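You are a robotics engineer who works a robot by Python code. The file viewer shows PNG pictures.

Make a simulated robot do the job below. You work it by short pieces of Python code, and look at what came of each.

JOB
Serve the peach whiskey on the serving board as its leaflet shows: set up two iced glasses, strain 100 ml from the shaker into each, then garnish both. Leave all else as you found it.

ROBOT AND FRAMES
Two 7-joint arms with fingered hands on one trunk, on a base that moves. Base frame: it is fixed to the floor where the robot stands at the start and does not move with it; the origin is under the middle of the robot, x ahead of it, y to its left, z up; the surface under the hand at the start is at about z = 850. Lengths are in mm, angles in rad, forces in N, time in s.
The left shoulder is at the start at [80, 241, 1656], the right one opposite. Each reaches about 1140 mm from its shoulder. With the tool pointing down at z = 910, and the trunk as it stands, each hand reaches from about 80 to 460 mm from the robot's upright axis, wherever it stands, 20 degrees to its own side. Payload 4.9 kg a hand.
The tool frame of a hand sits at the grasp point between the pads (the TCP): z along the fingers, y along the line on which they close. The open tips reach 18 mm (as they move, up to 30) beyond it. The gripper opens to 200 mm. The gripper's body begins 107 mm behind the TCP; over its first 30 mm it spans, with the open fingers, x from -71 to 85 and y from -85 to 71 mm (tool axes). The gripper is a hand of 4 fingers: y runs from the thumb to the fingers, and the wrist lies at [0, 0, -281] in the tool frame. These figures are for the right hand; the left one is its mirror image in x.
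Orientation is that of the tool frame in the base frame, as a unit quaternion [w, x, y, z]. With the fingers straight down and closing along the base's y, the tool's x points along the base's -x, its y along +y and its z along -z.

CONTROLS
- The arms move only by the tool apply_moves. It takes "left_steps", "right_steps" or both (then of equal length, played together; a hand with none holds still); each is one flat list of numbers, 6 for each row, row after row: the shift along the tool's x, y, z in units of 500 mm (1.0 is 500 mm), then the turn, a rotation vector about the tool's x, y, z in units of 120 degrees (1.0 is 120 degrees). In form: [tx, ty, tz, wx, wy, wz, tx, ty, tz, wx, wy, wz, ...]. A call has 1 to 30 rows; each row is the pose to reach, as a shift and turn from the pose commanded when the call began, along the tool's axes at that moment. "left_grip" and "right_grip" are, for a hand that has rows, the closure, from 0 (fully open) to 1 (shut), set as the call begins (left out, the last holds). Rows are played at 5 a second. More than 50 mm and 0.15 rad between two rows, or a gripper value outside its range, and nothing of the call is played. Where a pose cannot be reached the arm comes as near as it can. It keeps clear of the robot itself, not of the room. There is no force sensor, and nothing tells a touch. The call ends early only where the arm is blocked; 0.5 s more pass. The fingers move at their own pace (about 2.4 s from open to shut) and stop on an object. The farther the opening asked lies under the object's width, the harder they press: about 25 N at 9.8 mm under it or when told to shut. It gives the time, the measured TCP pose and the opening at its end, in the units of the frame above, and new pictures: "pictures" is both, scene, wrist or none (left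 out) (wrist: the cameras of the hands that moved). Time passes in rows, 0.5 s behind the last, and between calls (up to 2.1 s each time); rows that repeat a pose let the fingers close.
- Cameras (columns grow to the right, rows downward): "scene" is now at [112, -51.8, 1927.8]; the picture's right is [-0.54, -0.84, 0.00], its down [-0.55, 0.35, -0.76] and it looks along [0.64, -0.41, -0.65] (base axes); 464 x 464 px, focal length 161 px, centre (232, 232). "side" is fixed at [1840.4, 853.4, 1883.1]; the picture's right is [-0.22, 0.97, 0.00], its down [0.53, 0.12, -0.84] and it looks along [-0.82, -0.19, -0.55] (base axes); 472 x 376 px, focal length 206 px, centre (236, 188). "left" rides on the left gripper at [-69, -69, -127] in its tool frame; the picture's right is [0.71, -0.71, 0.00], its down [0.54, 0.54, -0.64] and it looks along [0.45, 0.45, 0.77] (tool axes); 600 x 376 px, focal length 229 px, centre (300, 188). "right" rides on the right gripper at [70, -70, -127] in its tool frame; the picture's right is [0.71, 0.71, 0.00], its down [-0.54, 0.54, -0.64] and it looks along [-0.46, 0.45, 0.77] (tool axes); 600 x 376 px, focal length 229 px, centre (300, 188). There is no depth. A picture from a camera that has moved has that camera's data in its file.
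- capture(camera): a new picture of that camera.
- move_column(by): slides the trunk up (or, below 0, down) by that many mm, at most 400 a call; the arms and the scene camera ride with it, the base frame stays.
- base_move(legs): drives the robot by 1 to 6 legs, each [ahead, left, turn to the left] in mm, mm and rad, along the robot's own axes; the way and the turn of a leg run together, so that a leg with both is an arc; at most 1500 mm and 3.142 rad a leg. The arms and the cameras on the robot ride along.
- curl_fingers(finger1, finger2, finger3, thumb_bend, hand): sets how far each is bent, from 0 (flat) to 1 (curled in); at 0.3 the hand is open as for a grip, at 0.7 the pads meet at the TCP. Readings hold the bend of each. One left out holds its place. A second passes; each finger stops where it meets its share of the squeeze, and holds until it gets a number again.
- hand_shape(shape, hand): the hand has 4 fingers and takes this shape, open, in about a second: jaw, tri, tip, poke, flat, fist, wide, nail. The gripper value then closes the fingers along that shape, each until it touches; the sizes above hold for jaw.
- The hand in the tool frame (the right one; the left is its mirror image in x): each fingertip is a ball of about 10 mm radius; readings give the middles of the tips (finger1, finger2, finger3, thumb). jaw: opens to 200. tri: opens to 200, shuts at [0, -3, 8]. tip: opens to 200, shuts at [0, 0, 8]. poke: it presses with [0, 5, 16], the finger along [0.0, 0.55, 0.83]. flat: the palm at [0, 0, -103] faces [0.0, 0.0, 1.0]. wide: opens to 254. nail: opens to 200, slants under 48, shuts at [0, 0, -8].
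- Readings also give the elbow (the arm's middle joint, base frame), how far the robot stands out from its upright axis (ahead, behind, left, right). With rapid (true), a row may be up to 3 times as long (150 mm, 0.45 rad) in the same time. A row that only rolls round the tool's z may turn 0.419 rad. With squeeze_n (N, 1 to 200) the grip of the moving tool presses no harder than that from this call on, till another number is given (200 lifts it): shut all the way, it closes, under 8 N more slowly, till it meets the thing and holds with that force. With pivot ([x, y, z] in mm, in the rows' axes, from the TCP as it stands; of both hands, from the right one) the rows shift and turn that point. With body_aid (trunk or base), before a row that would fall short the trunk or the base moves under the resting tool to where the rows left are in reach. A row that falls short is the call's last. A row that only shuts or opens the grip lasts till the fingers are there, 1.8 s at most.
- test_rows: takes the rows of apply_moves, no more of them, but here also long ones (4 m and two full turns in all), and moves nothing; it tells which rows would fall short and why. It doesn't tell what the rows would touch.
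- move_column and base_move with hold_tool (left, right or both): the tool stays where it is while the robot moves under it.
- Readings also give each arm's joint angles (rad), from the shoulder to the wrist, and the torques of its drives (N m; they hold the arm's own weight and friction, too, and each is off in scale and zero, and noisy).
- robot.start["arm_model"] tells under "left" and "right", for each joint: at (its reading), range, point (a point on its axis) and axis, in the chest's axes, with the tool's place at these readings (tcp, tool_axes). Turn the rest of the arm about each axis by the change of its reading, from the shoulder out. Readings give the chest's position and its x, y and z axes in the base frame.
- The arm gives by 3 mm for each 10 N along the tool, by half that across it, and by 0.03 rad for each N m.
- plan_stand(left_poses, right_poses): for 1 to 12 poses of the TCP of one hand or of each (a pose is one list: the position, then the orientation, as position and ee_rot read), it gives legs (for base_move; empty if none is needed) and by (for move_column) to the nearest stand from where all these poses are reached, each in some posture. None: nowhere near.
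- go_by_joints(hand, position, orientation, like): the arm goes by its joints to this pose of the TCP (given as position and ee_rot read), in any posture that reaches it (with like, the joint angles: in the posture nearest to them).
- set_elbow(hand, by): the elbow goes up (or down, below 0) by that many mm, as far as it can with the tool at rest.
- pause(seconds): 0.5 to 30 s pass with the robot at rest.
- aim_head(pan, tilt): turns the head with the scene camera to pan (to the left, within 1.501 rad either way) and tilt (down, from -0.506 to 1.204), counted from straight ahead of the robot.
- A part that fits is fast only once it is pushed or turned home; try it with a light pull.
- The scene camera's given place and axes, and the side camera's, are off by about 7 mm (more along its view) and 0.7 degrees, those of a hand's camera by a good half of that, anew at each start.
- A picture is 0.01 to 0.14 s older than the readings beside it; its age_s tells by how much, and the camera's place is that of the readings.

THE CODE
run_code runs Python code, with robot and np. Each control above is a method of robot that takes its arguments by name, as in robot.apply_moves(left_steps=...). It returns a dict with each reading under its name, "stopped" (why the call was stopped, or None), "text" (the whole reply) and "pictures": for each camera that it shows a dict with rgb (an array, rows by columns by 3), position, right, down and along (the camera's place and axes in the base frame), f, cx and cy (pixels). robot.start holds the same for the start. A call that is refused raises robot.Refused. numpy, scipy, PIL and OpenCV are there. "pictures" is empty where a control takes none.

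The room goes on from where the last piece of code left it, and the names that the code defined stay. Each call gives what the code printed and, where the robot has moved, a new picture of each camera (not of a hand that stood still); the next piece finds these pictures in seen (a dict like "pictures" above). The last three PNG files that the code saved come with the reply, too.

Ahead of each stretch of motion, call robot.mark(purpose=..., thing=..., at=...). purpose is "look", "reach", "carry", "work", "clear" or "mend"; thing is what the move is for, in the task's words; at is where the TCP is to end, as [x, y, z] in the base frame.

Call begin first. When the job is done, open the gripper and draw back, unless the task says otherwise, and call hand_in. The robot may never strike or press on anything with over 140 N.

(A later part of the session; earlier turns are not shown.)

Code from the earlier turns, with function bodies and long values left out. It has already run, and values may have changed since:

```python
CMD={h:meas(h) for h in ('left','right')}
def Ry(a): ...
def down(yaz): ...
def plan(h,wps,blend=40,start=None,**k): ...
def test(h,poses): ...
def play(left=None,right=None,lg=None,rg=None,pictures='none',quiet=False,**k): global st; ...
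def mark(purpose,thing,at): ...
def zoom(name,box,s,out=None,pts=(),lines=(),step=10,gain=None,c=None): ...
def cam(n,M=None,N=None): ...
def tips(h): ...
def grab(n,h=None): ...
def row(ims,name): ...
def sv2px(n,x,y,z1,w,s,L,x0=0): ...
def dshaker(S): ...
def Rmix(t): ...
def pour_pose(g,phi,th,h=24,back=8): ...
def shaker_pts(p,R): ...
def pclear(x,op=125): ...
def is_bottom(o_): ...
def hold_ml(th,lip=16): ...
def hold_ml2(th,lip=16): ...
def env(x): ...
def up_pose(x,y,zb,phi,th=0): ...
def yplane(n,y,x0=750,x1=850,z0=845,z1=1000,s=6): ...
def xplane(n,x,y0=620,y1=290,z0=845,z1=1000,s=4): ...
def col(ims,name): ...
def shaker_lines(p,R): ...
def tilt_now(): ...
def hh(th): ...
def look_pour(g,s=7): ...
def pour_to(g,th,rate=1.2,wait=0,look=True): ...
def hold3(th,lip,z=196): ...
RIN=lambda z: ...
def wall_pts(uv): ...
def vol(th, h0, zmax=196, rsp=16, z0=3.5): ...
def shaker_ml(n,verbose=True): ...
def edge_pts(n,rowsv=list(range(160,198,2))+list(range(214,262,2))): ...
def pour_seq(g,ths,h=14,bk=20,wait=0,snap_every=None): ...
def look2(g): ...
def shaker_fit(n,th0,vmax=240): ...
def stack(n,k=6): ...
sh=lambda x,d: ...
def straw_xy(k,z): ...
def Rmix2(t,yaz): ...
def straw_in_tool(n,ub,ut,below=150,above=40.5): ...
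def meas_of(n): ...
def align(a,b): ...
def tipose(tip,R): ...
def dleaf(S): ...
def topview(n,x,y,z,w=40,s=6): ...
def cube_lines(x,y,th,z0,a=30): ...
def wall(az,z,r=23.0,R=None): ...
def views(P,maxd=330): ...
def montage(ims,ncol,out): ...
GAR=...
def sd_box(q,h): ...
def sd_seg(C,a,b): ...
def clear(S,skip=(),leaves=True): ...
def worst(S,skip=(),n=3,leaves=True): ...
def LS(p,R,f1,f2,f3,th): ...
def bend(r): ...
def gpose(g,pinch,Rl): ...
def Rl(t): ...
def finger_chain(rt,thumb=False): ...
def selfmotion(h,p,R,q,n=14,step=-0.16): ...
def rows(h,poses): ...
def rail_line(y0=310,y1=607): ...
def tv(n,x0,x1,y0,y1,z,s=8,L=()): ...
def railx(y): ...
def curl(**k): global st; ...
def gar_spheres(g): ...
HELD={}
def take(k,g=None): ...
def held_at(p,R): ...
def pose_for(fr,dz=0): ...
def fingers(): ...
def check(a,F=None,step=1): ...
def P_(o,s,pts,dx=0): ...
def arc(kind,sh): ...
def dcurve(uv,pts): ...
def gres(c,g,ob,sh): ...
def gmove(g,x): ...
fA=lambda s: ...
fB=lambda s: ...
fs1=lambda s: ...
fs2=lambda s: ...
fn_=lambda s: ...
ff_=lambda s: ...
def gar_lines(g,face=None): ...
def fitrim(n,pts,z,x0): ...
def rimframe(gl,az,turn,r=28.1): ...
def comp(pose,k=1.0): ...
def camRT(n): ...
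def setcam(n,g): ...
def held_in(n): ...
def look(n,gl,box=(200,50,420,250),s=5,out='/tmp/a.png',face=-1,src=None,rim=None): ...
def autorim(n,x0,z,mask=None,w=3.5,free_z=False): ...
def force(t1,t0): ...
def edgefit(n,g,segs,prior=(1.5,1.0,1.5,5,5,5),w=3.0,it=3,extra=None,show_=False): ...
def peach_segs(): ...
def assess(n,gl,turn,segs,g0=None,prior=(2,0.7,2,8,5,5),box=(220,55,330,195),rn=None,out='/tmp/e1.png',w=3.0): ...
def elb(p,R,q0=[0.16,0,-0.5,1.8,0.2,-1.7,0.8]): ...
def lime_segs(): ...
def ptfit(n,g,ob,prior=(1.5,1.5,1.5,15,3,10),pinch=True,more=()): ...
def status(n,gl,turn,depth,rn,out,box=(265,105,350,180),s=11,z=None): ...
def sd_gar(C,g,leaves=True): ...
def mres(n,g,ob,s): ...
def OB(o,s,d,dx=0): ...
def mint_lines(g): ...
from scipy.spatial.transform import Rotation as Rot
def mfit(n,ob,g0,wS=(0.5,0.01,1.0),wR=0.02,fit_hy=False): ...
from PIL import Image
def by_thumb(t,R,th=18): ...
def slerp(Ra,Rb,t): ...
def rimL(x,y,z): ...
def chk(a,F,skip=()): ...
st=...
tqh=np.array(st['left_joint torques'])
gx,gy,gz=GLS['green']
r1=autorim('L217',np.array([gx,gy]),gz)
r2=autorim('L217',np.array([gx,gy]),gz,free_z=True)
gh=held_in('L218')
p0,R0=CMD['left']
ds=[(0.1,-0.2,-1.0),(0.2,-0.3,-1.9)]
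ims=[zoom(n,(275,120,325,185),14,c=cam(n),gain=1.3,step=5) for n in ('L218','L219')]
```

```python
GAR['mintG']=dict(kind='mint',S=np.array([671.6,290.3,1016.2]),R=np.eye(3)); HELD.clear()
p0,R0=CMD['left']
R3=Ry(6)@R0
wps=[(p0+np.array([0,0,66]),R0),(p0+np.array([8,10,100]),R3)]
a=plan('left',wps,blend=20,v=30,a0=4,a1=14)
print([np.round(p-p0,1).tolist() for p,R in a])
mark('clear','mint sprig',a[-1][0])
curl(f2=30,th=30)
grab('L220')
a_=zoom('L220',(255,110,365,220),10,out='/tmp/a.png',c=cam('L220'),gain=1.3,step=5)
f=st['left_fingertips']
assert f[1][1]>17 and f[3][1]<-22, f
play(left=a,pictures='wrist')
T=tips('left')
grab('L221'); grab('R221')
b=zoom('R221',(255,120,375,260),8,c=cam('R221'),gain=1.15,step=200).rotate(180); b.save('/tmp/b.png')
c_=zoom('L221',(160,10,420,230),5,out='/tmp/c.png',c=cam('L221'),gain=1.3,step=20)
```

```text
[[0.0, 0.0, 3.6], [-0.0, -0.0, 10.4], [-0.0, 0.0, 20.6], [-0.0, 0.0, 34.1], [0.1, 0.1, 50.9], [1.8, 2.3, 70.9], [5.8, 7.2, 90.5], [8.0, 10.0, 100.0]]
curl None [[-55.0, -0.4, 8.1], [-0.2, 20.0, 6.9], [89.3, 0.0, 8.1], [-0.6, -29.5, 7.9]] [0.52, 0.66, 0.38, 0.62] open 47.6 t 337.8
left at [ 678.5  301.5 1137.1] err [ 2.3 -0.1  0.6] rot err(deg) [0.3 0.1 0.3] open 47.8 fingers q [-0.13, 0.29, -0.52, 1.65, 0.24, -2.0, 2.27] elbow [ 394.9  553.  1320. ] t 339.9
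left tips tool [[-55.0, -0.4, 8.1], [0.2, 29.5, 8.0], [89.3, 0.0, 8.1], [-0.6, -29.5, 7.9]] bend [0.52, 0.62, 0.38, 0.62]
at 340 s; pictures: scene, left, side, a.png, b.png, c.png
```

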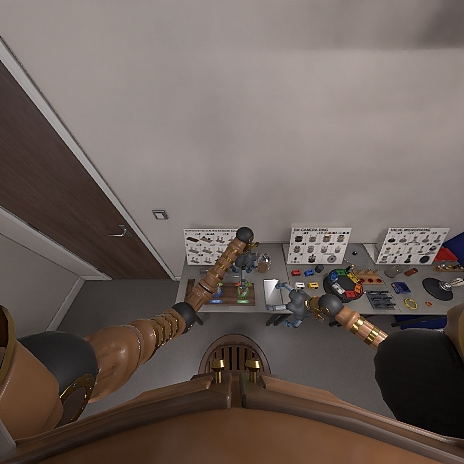

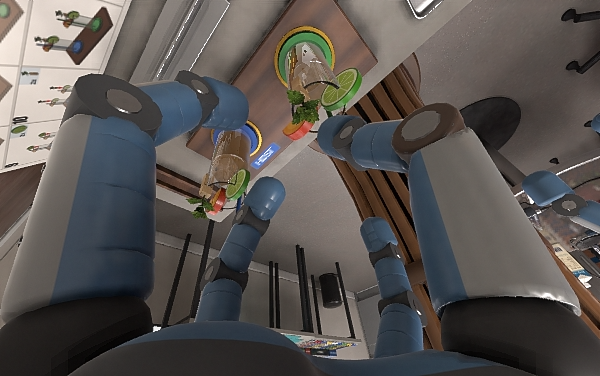

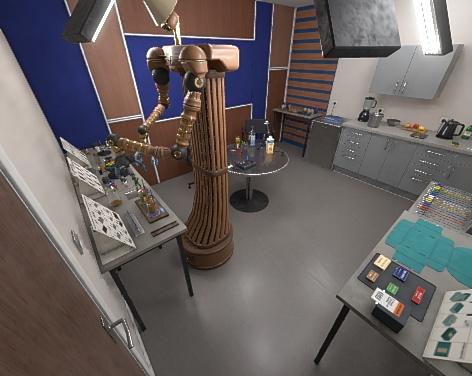

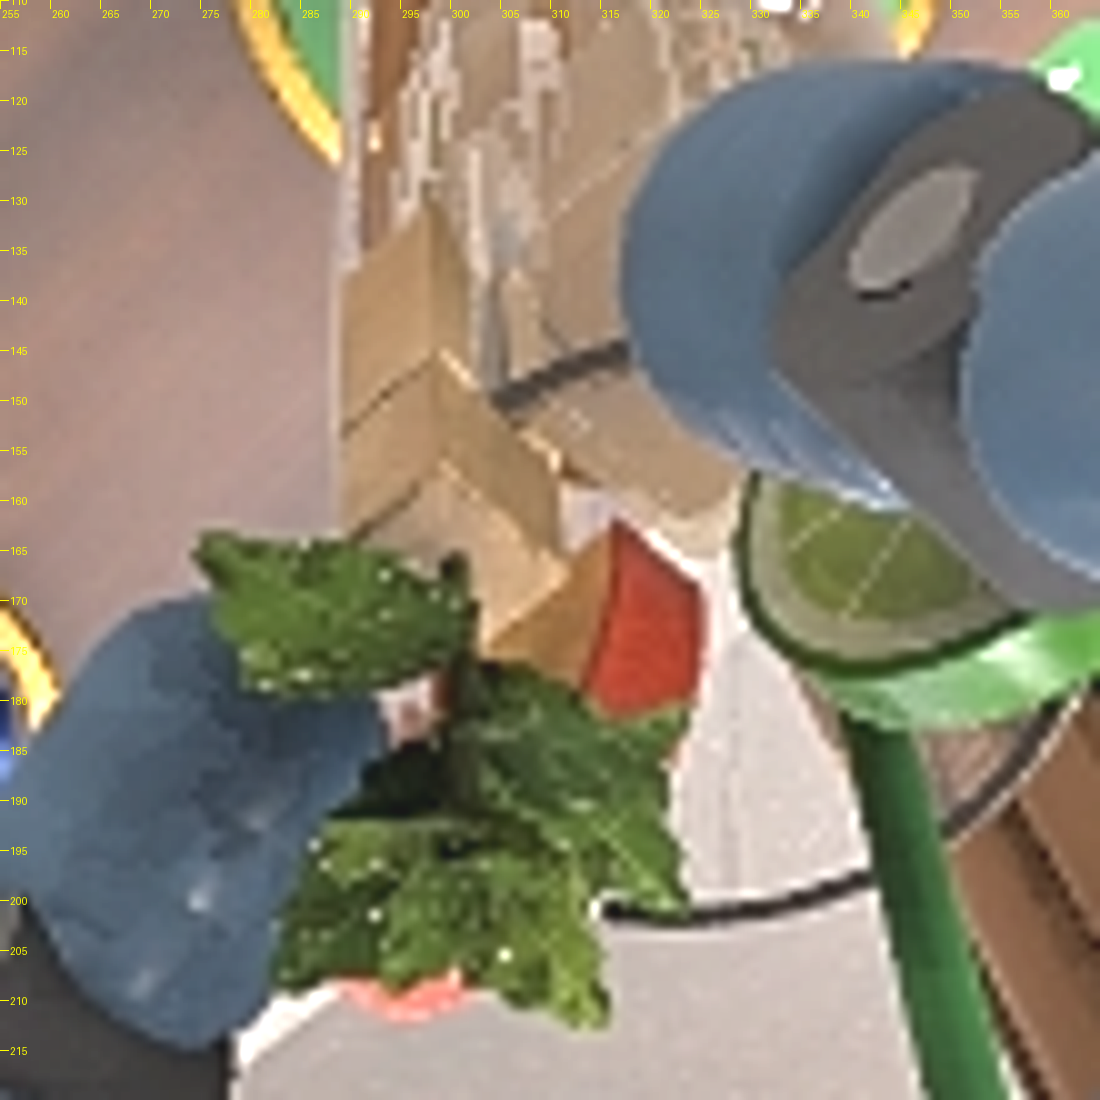

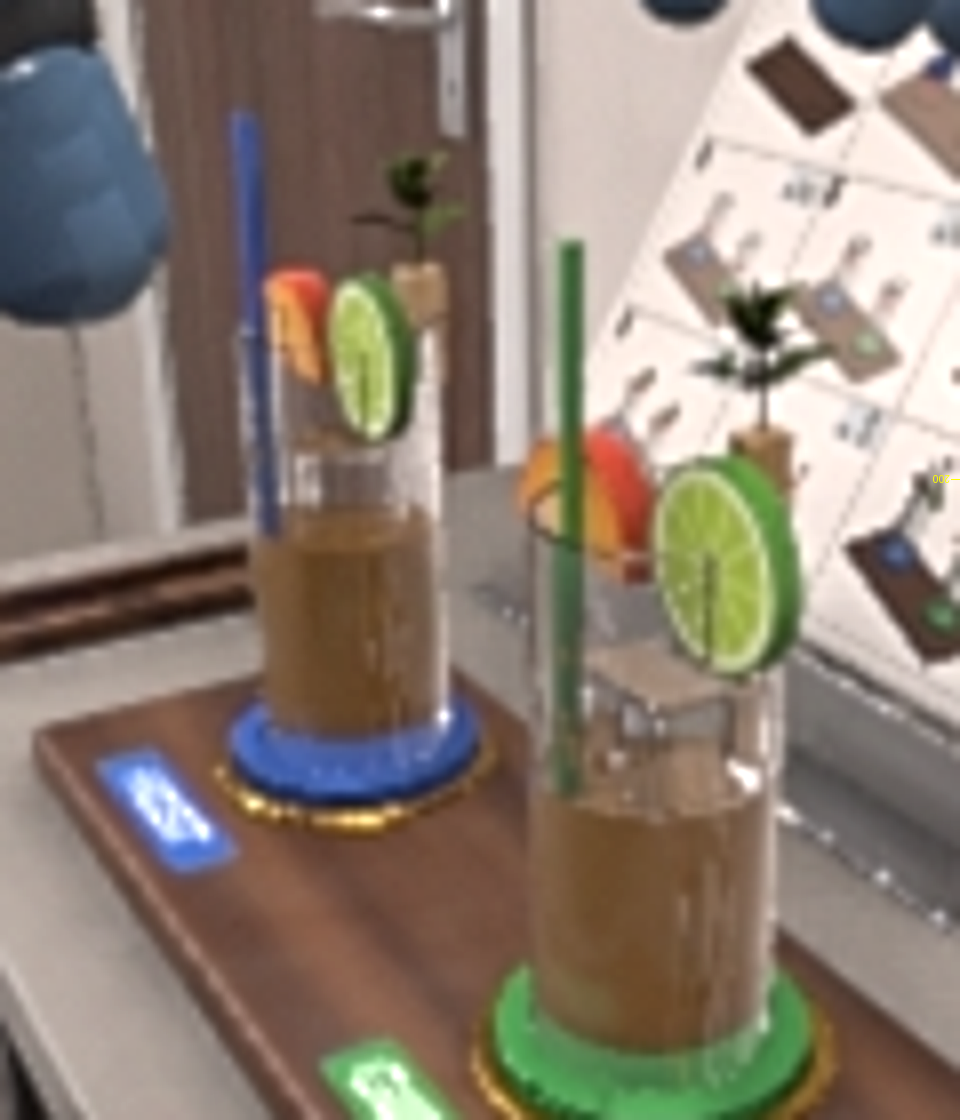

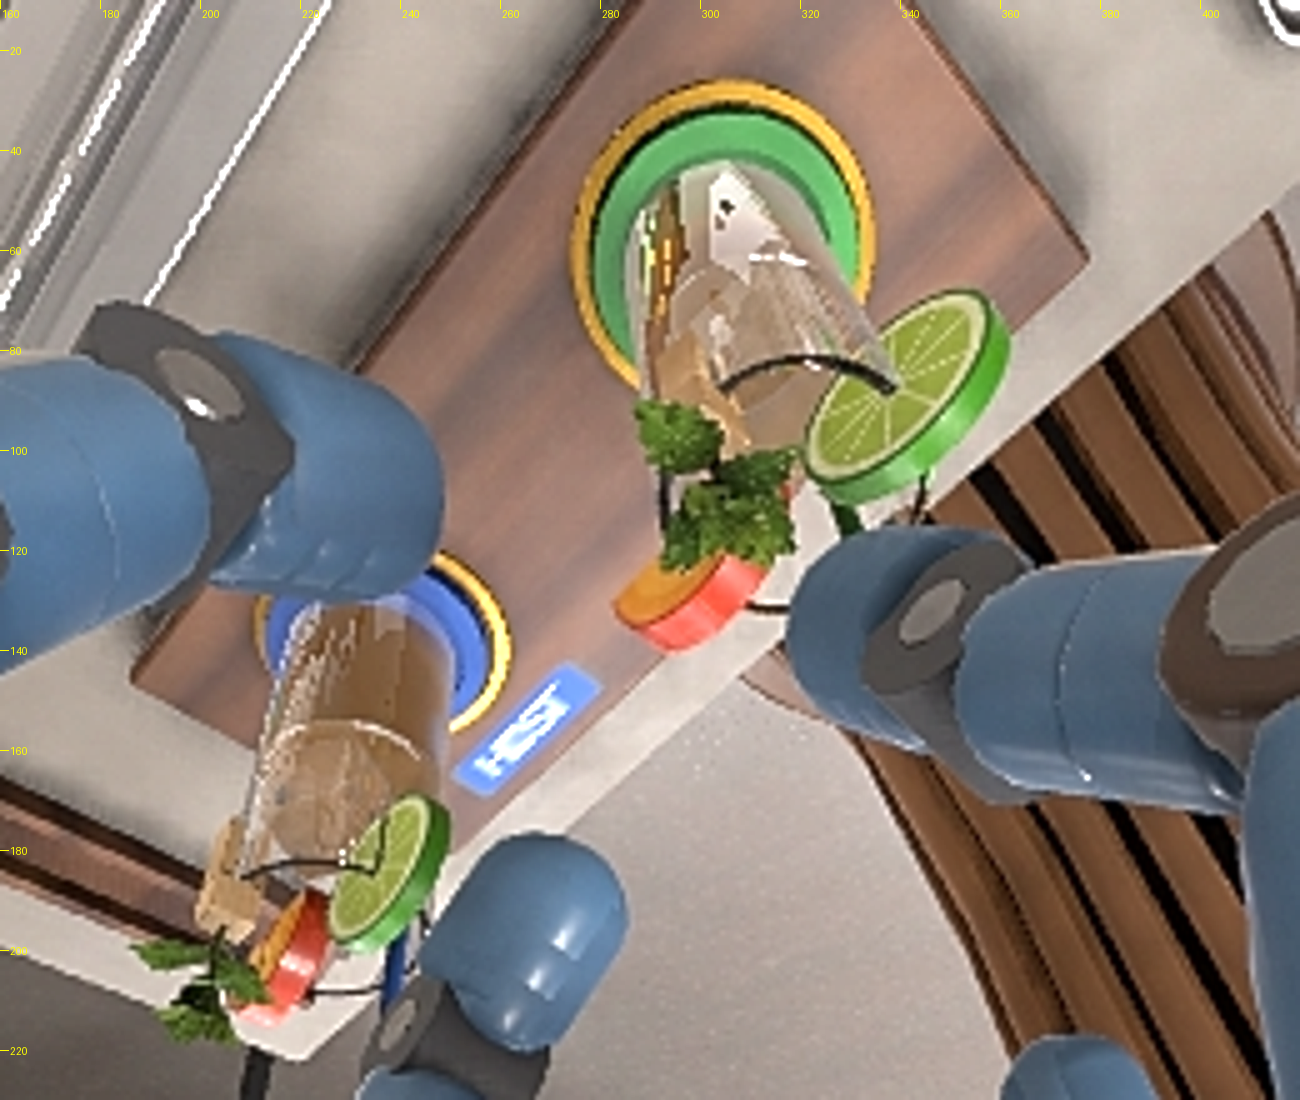

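```python
p0,R0=CMD['left']
Re=Ry(-22)@down(90)
wps=[(np.array([655,345,1195.]),slerp(R0,Re,0.35)),(np.array([540,490,1240.]),Re)]
a=plan('left',wps,blend=40)
r_=test('left',a)
for p,R in a: print(np.round(p),worst(LS(p,R,110,110,110,110),(),2))
assert 'every row is in reach' in r_['text']
mark('clear','serving board',a[-1][0])
play(left=a,lg=0.0,pictures='wrist')
grab('L222'); grab('R222')
T=tips('left')
b=zoom('R222',(235,95,385,260),7,c=cam('R222'),gain=1.15,step=500).rotate(180); b.save('/tmp/b.png')
ims=[zoom('L202',(150,0,250,90),8,c=cam('L202'),gain=1.3,step=500).rotate(-90,expand=True),zoom('L214',(150,10,250,90),8,c=cam('L214'),gain=1.6,step=500).rotate(-90,expand=True)]
montage(ims,2,'/tmp/a.png')
```

```text
every row is in reach
left fingertips at the last pose, as now bent (base frame): [[770.0, 25.0, 1254.0], [747.0, 79.0, 1233.0], [664.0, 107.0, 1200.0], [712.0, 33.0, 1233.0]]
[ 673.  309. 1146.] mintB 76.4 straw_green 79.6
[ 666.  322. 1164.] straw_blue 84.0 mintB 85.5
[ 653.  344. 1188.] straw_blue 93.2 mintB 102.2
[ 633.  372. 1203.] straw_blue 103.6 straw_green 106.7
[ 610.  401. 1213.] straw_green 111.9 straw_blue 118.0
[ 587.  430. 1221.] straw_green 127.3 straw_blue 140.6
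[ 568.  455. 1229.] straw_green 146.1 straw_blue 163.7
[ 554.  473. 1235.] straw_green 162.4 straw_blue 174.8
[ 544.  484. 1238.] straw_green 173.9 straw_blue 179.9
[ 540.  490. 1240.] straw_green 179.5 straw_blue 182.5
left at [ 541.5  489.3 1239.1] err [ 1.5 -0.7 -0.9] rot err(deg) [-0.1  0.4 -0. ] open 199.6 jaw q [1.41, 0.77, -2.37, 2.56, 0.16, -1.78, 2.77] elbow [ 310.2  870.7 1399.7] t 342.8
left tips tool [[-110.3, 0.6, 7.0], [0.0, 110.8, 8.0], [110.5, 0.5, 7.5], [0.3, -109.5, 8.2]] bend [0.3, 0.3, 0.3, 0.3]
at 343 s; pictures: scene, left, side, b.png, a.png
```

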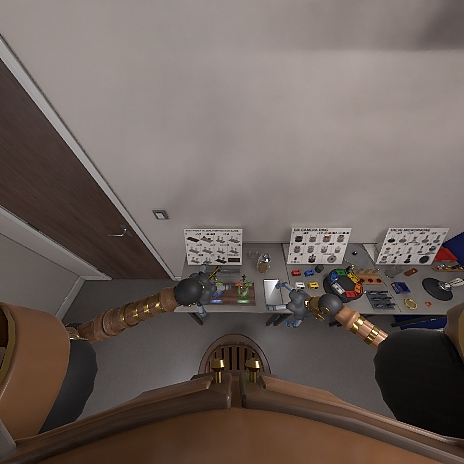

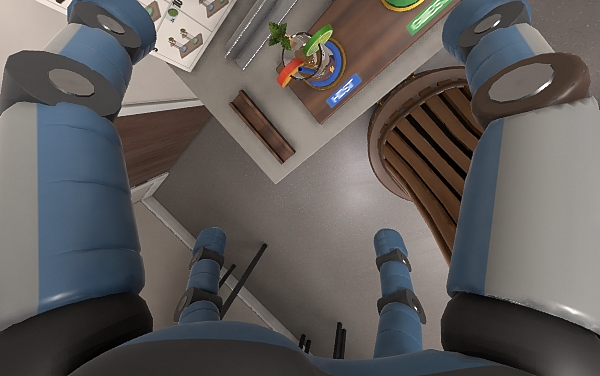

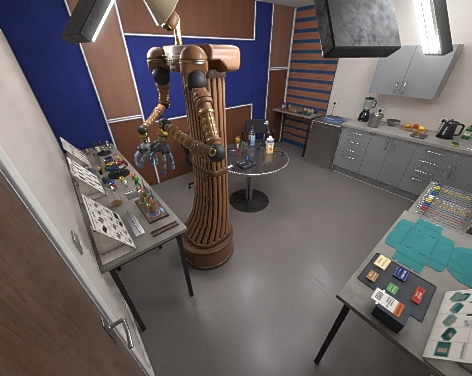

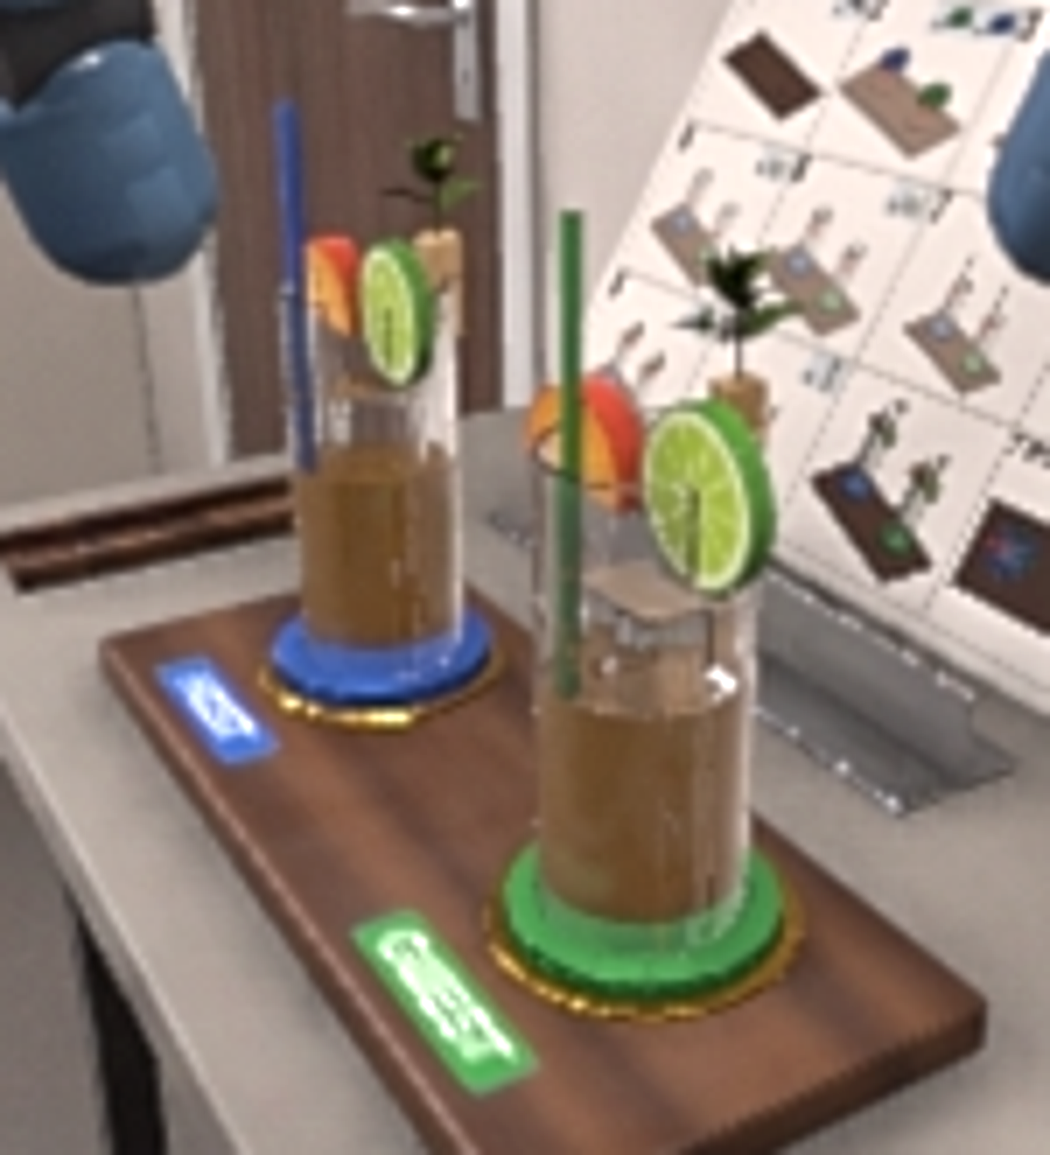

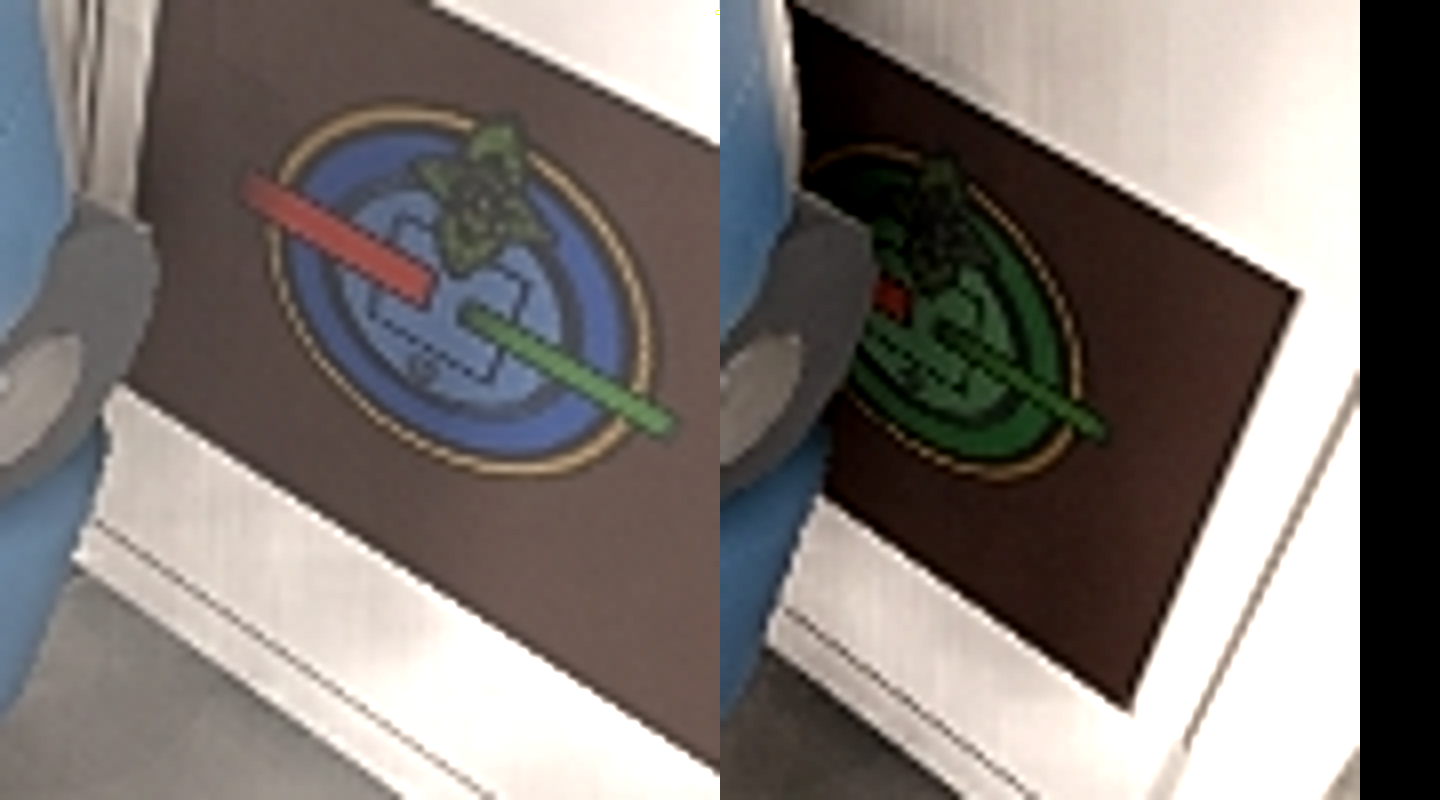

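```python
a=zoom('L222',(210,0,470,180),5,out='/tmp/a.png',c=cam('L222'),gain=1.3,step=50)
im=Image.fromarray(cam('R222')['rgb']).rotate(180).resize((1500,940),Image.BICUBIC); im.save('/tmp/b.png')
im=Image.fromarray(seen['scene']['rgb']).crop((165,220,345,335)).resize((1440,920),Image.BICUBIC); im.save('/tmp/c.png')
```

```text
at 343 s; pictures: a.png, b.png, c.png
```

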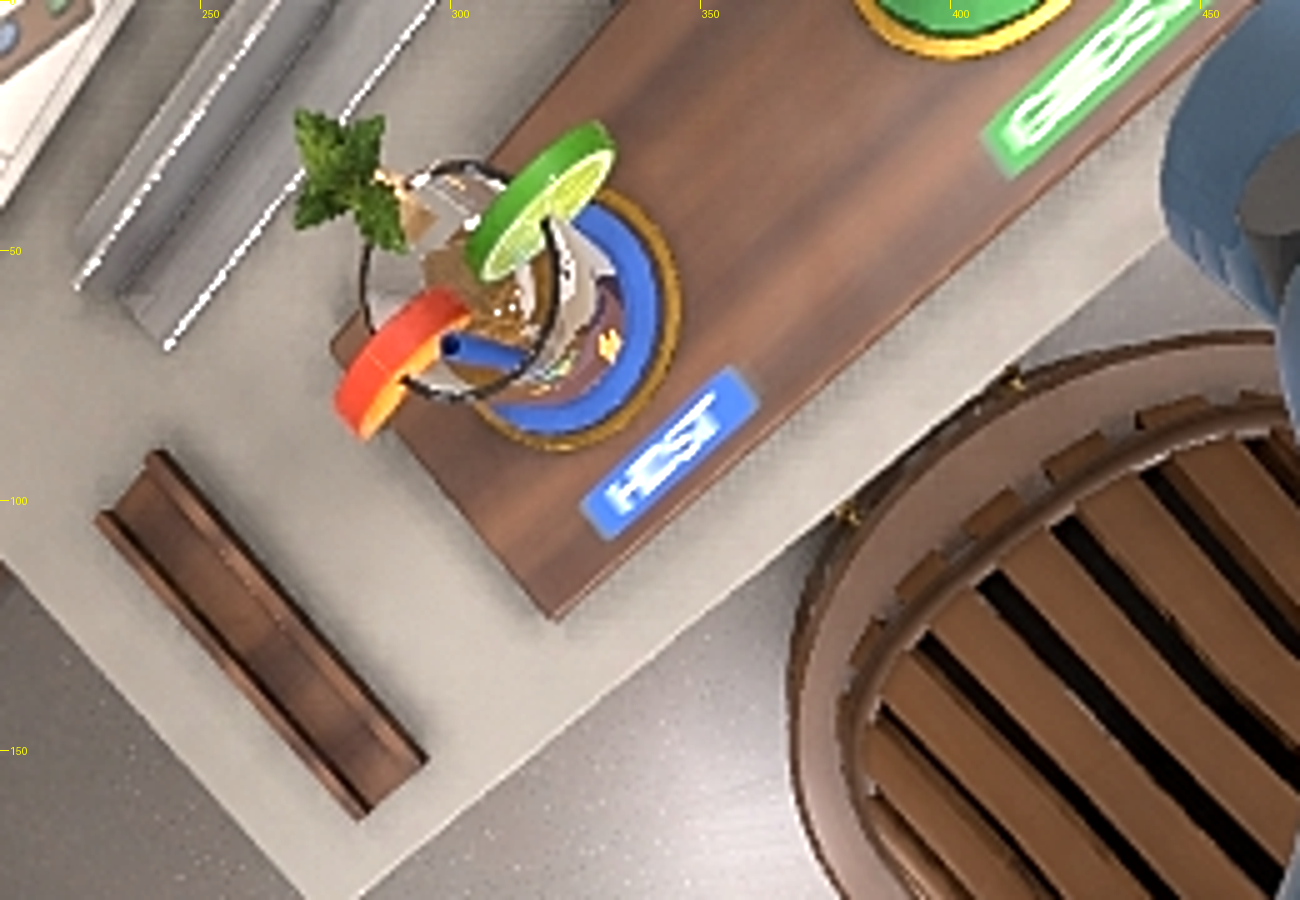

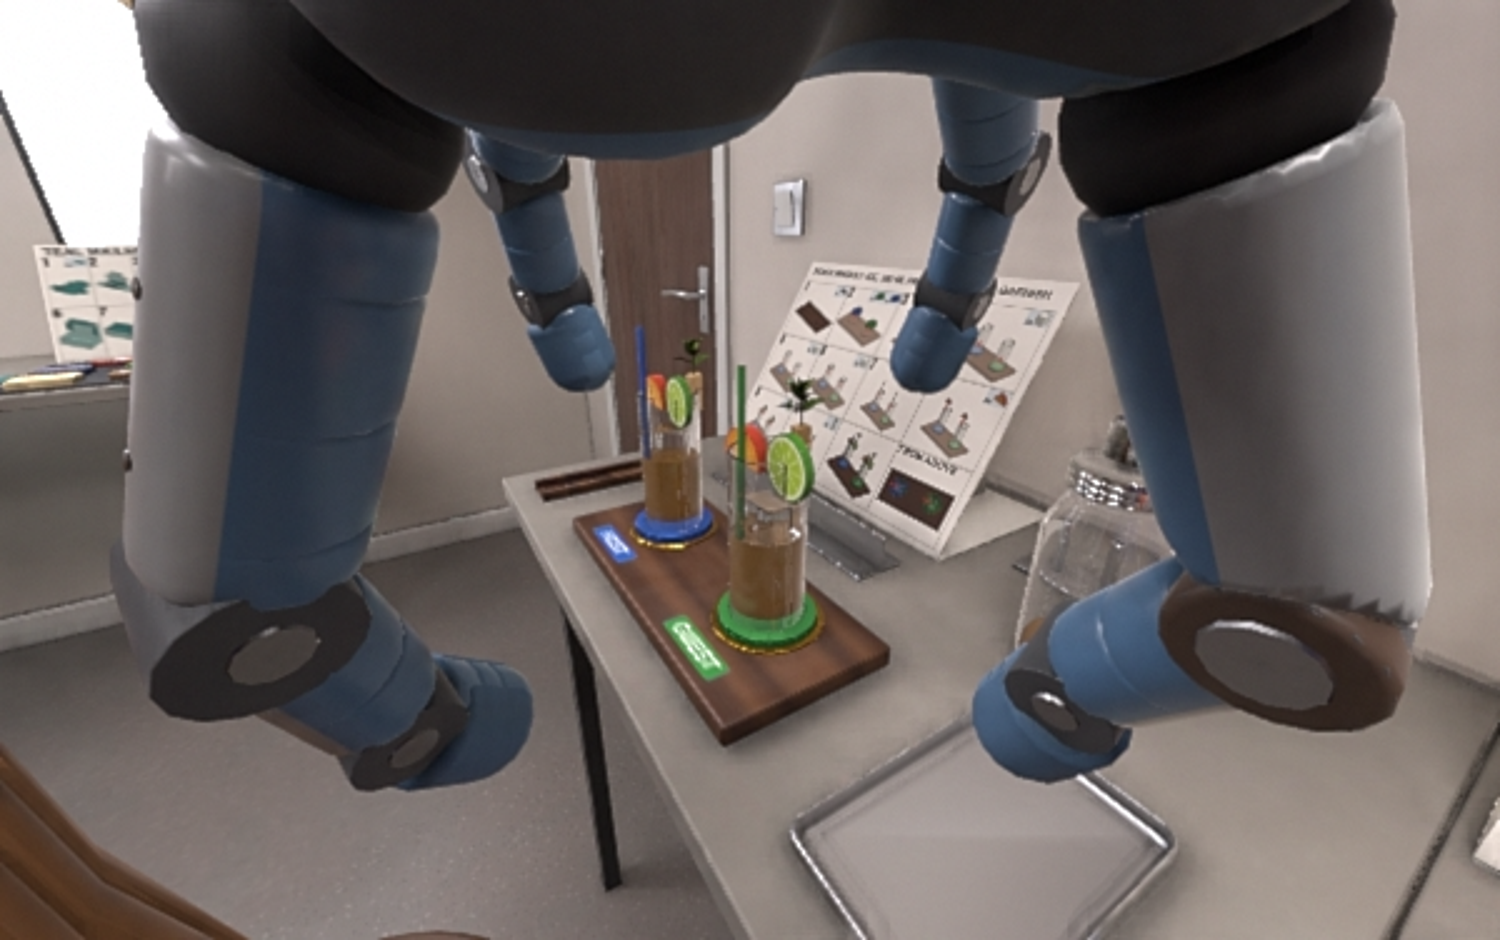

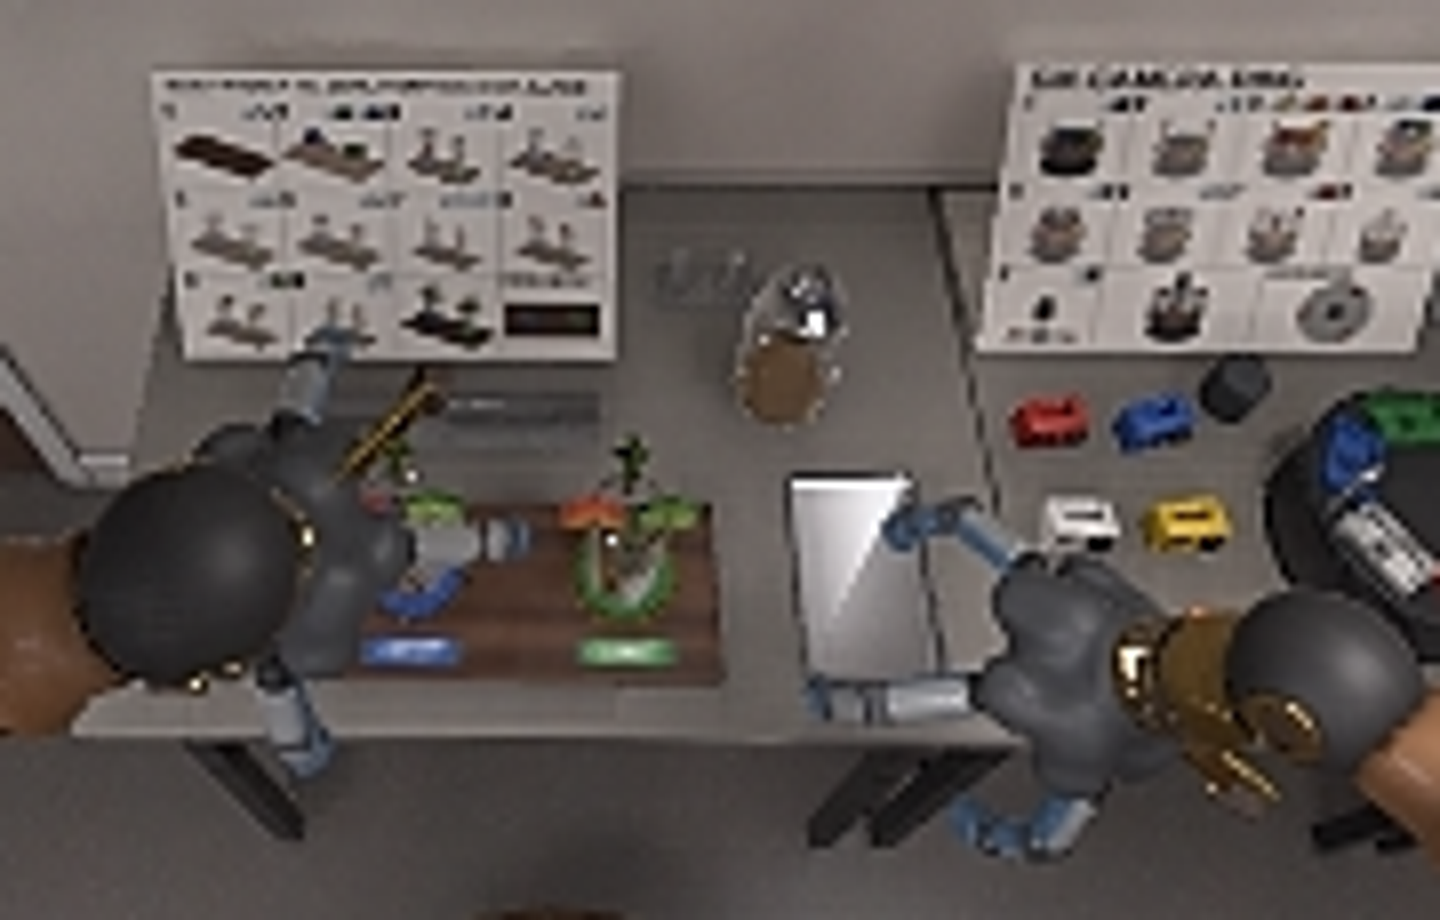

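Request:
hand_in()

```text
Handed in.
```

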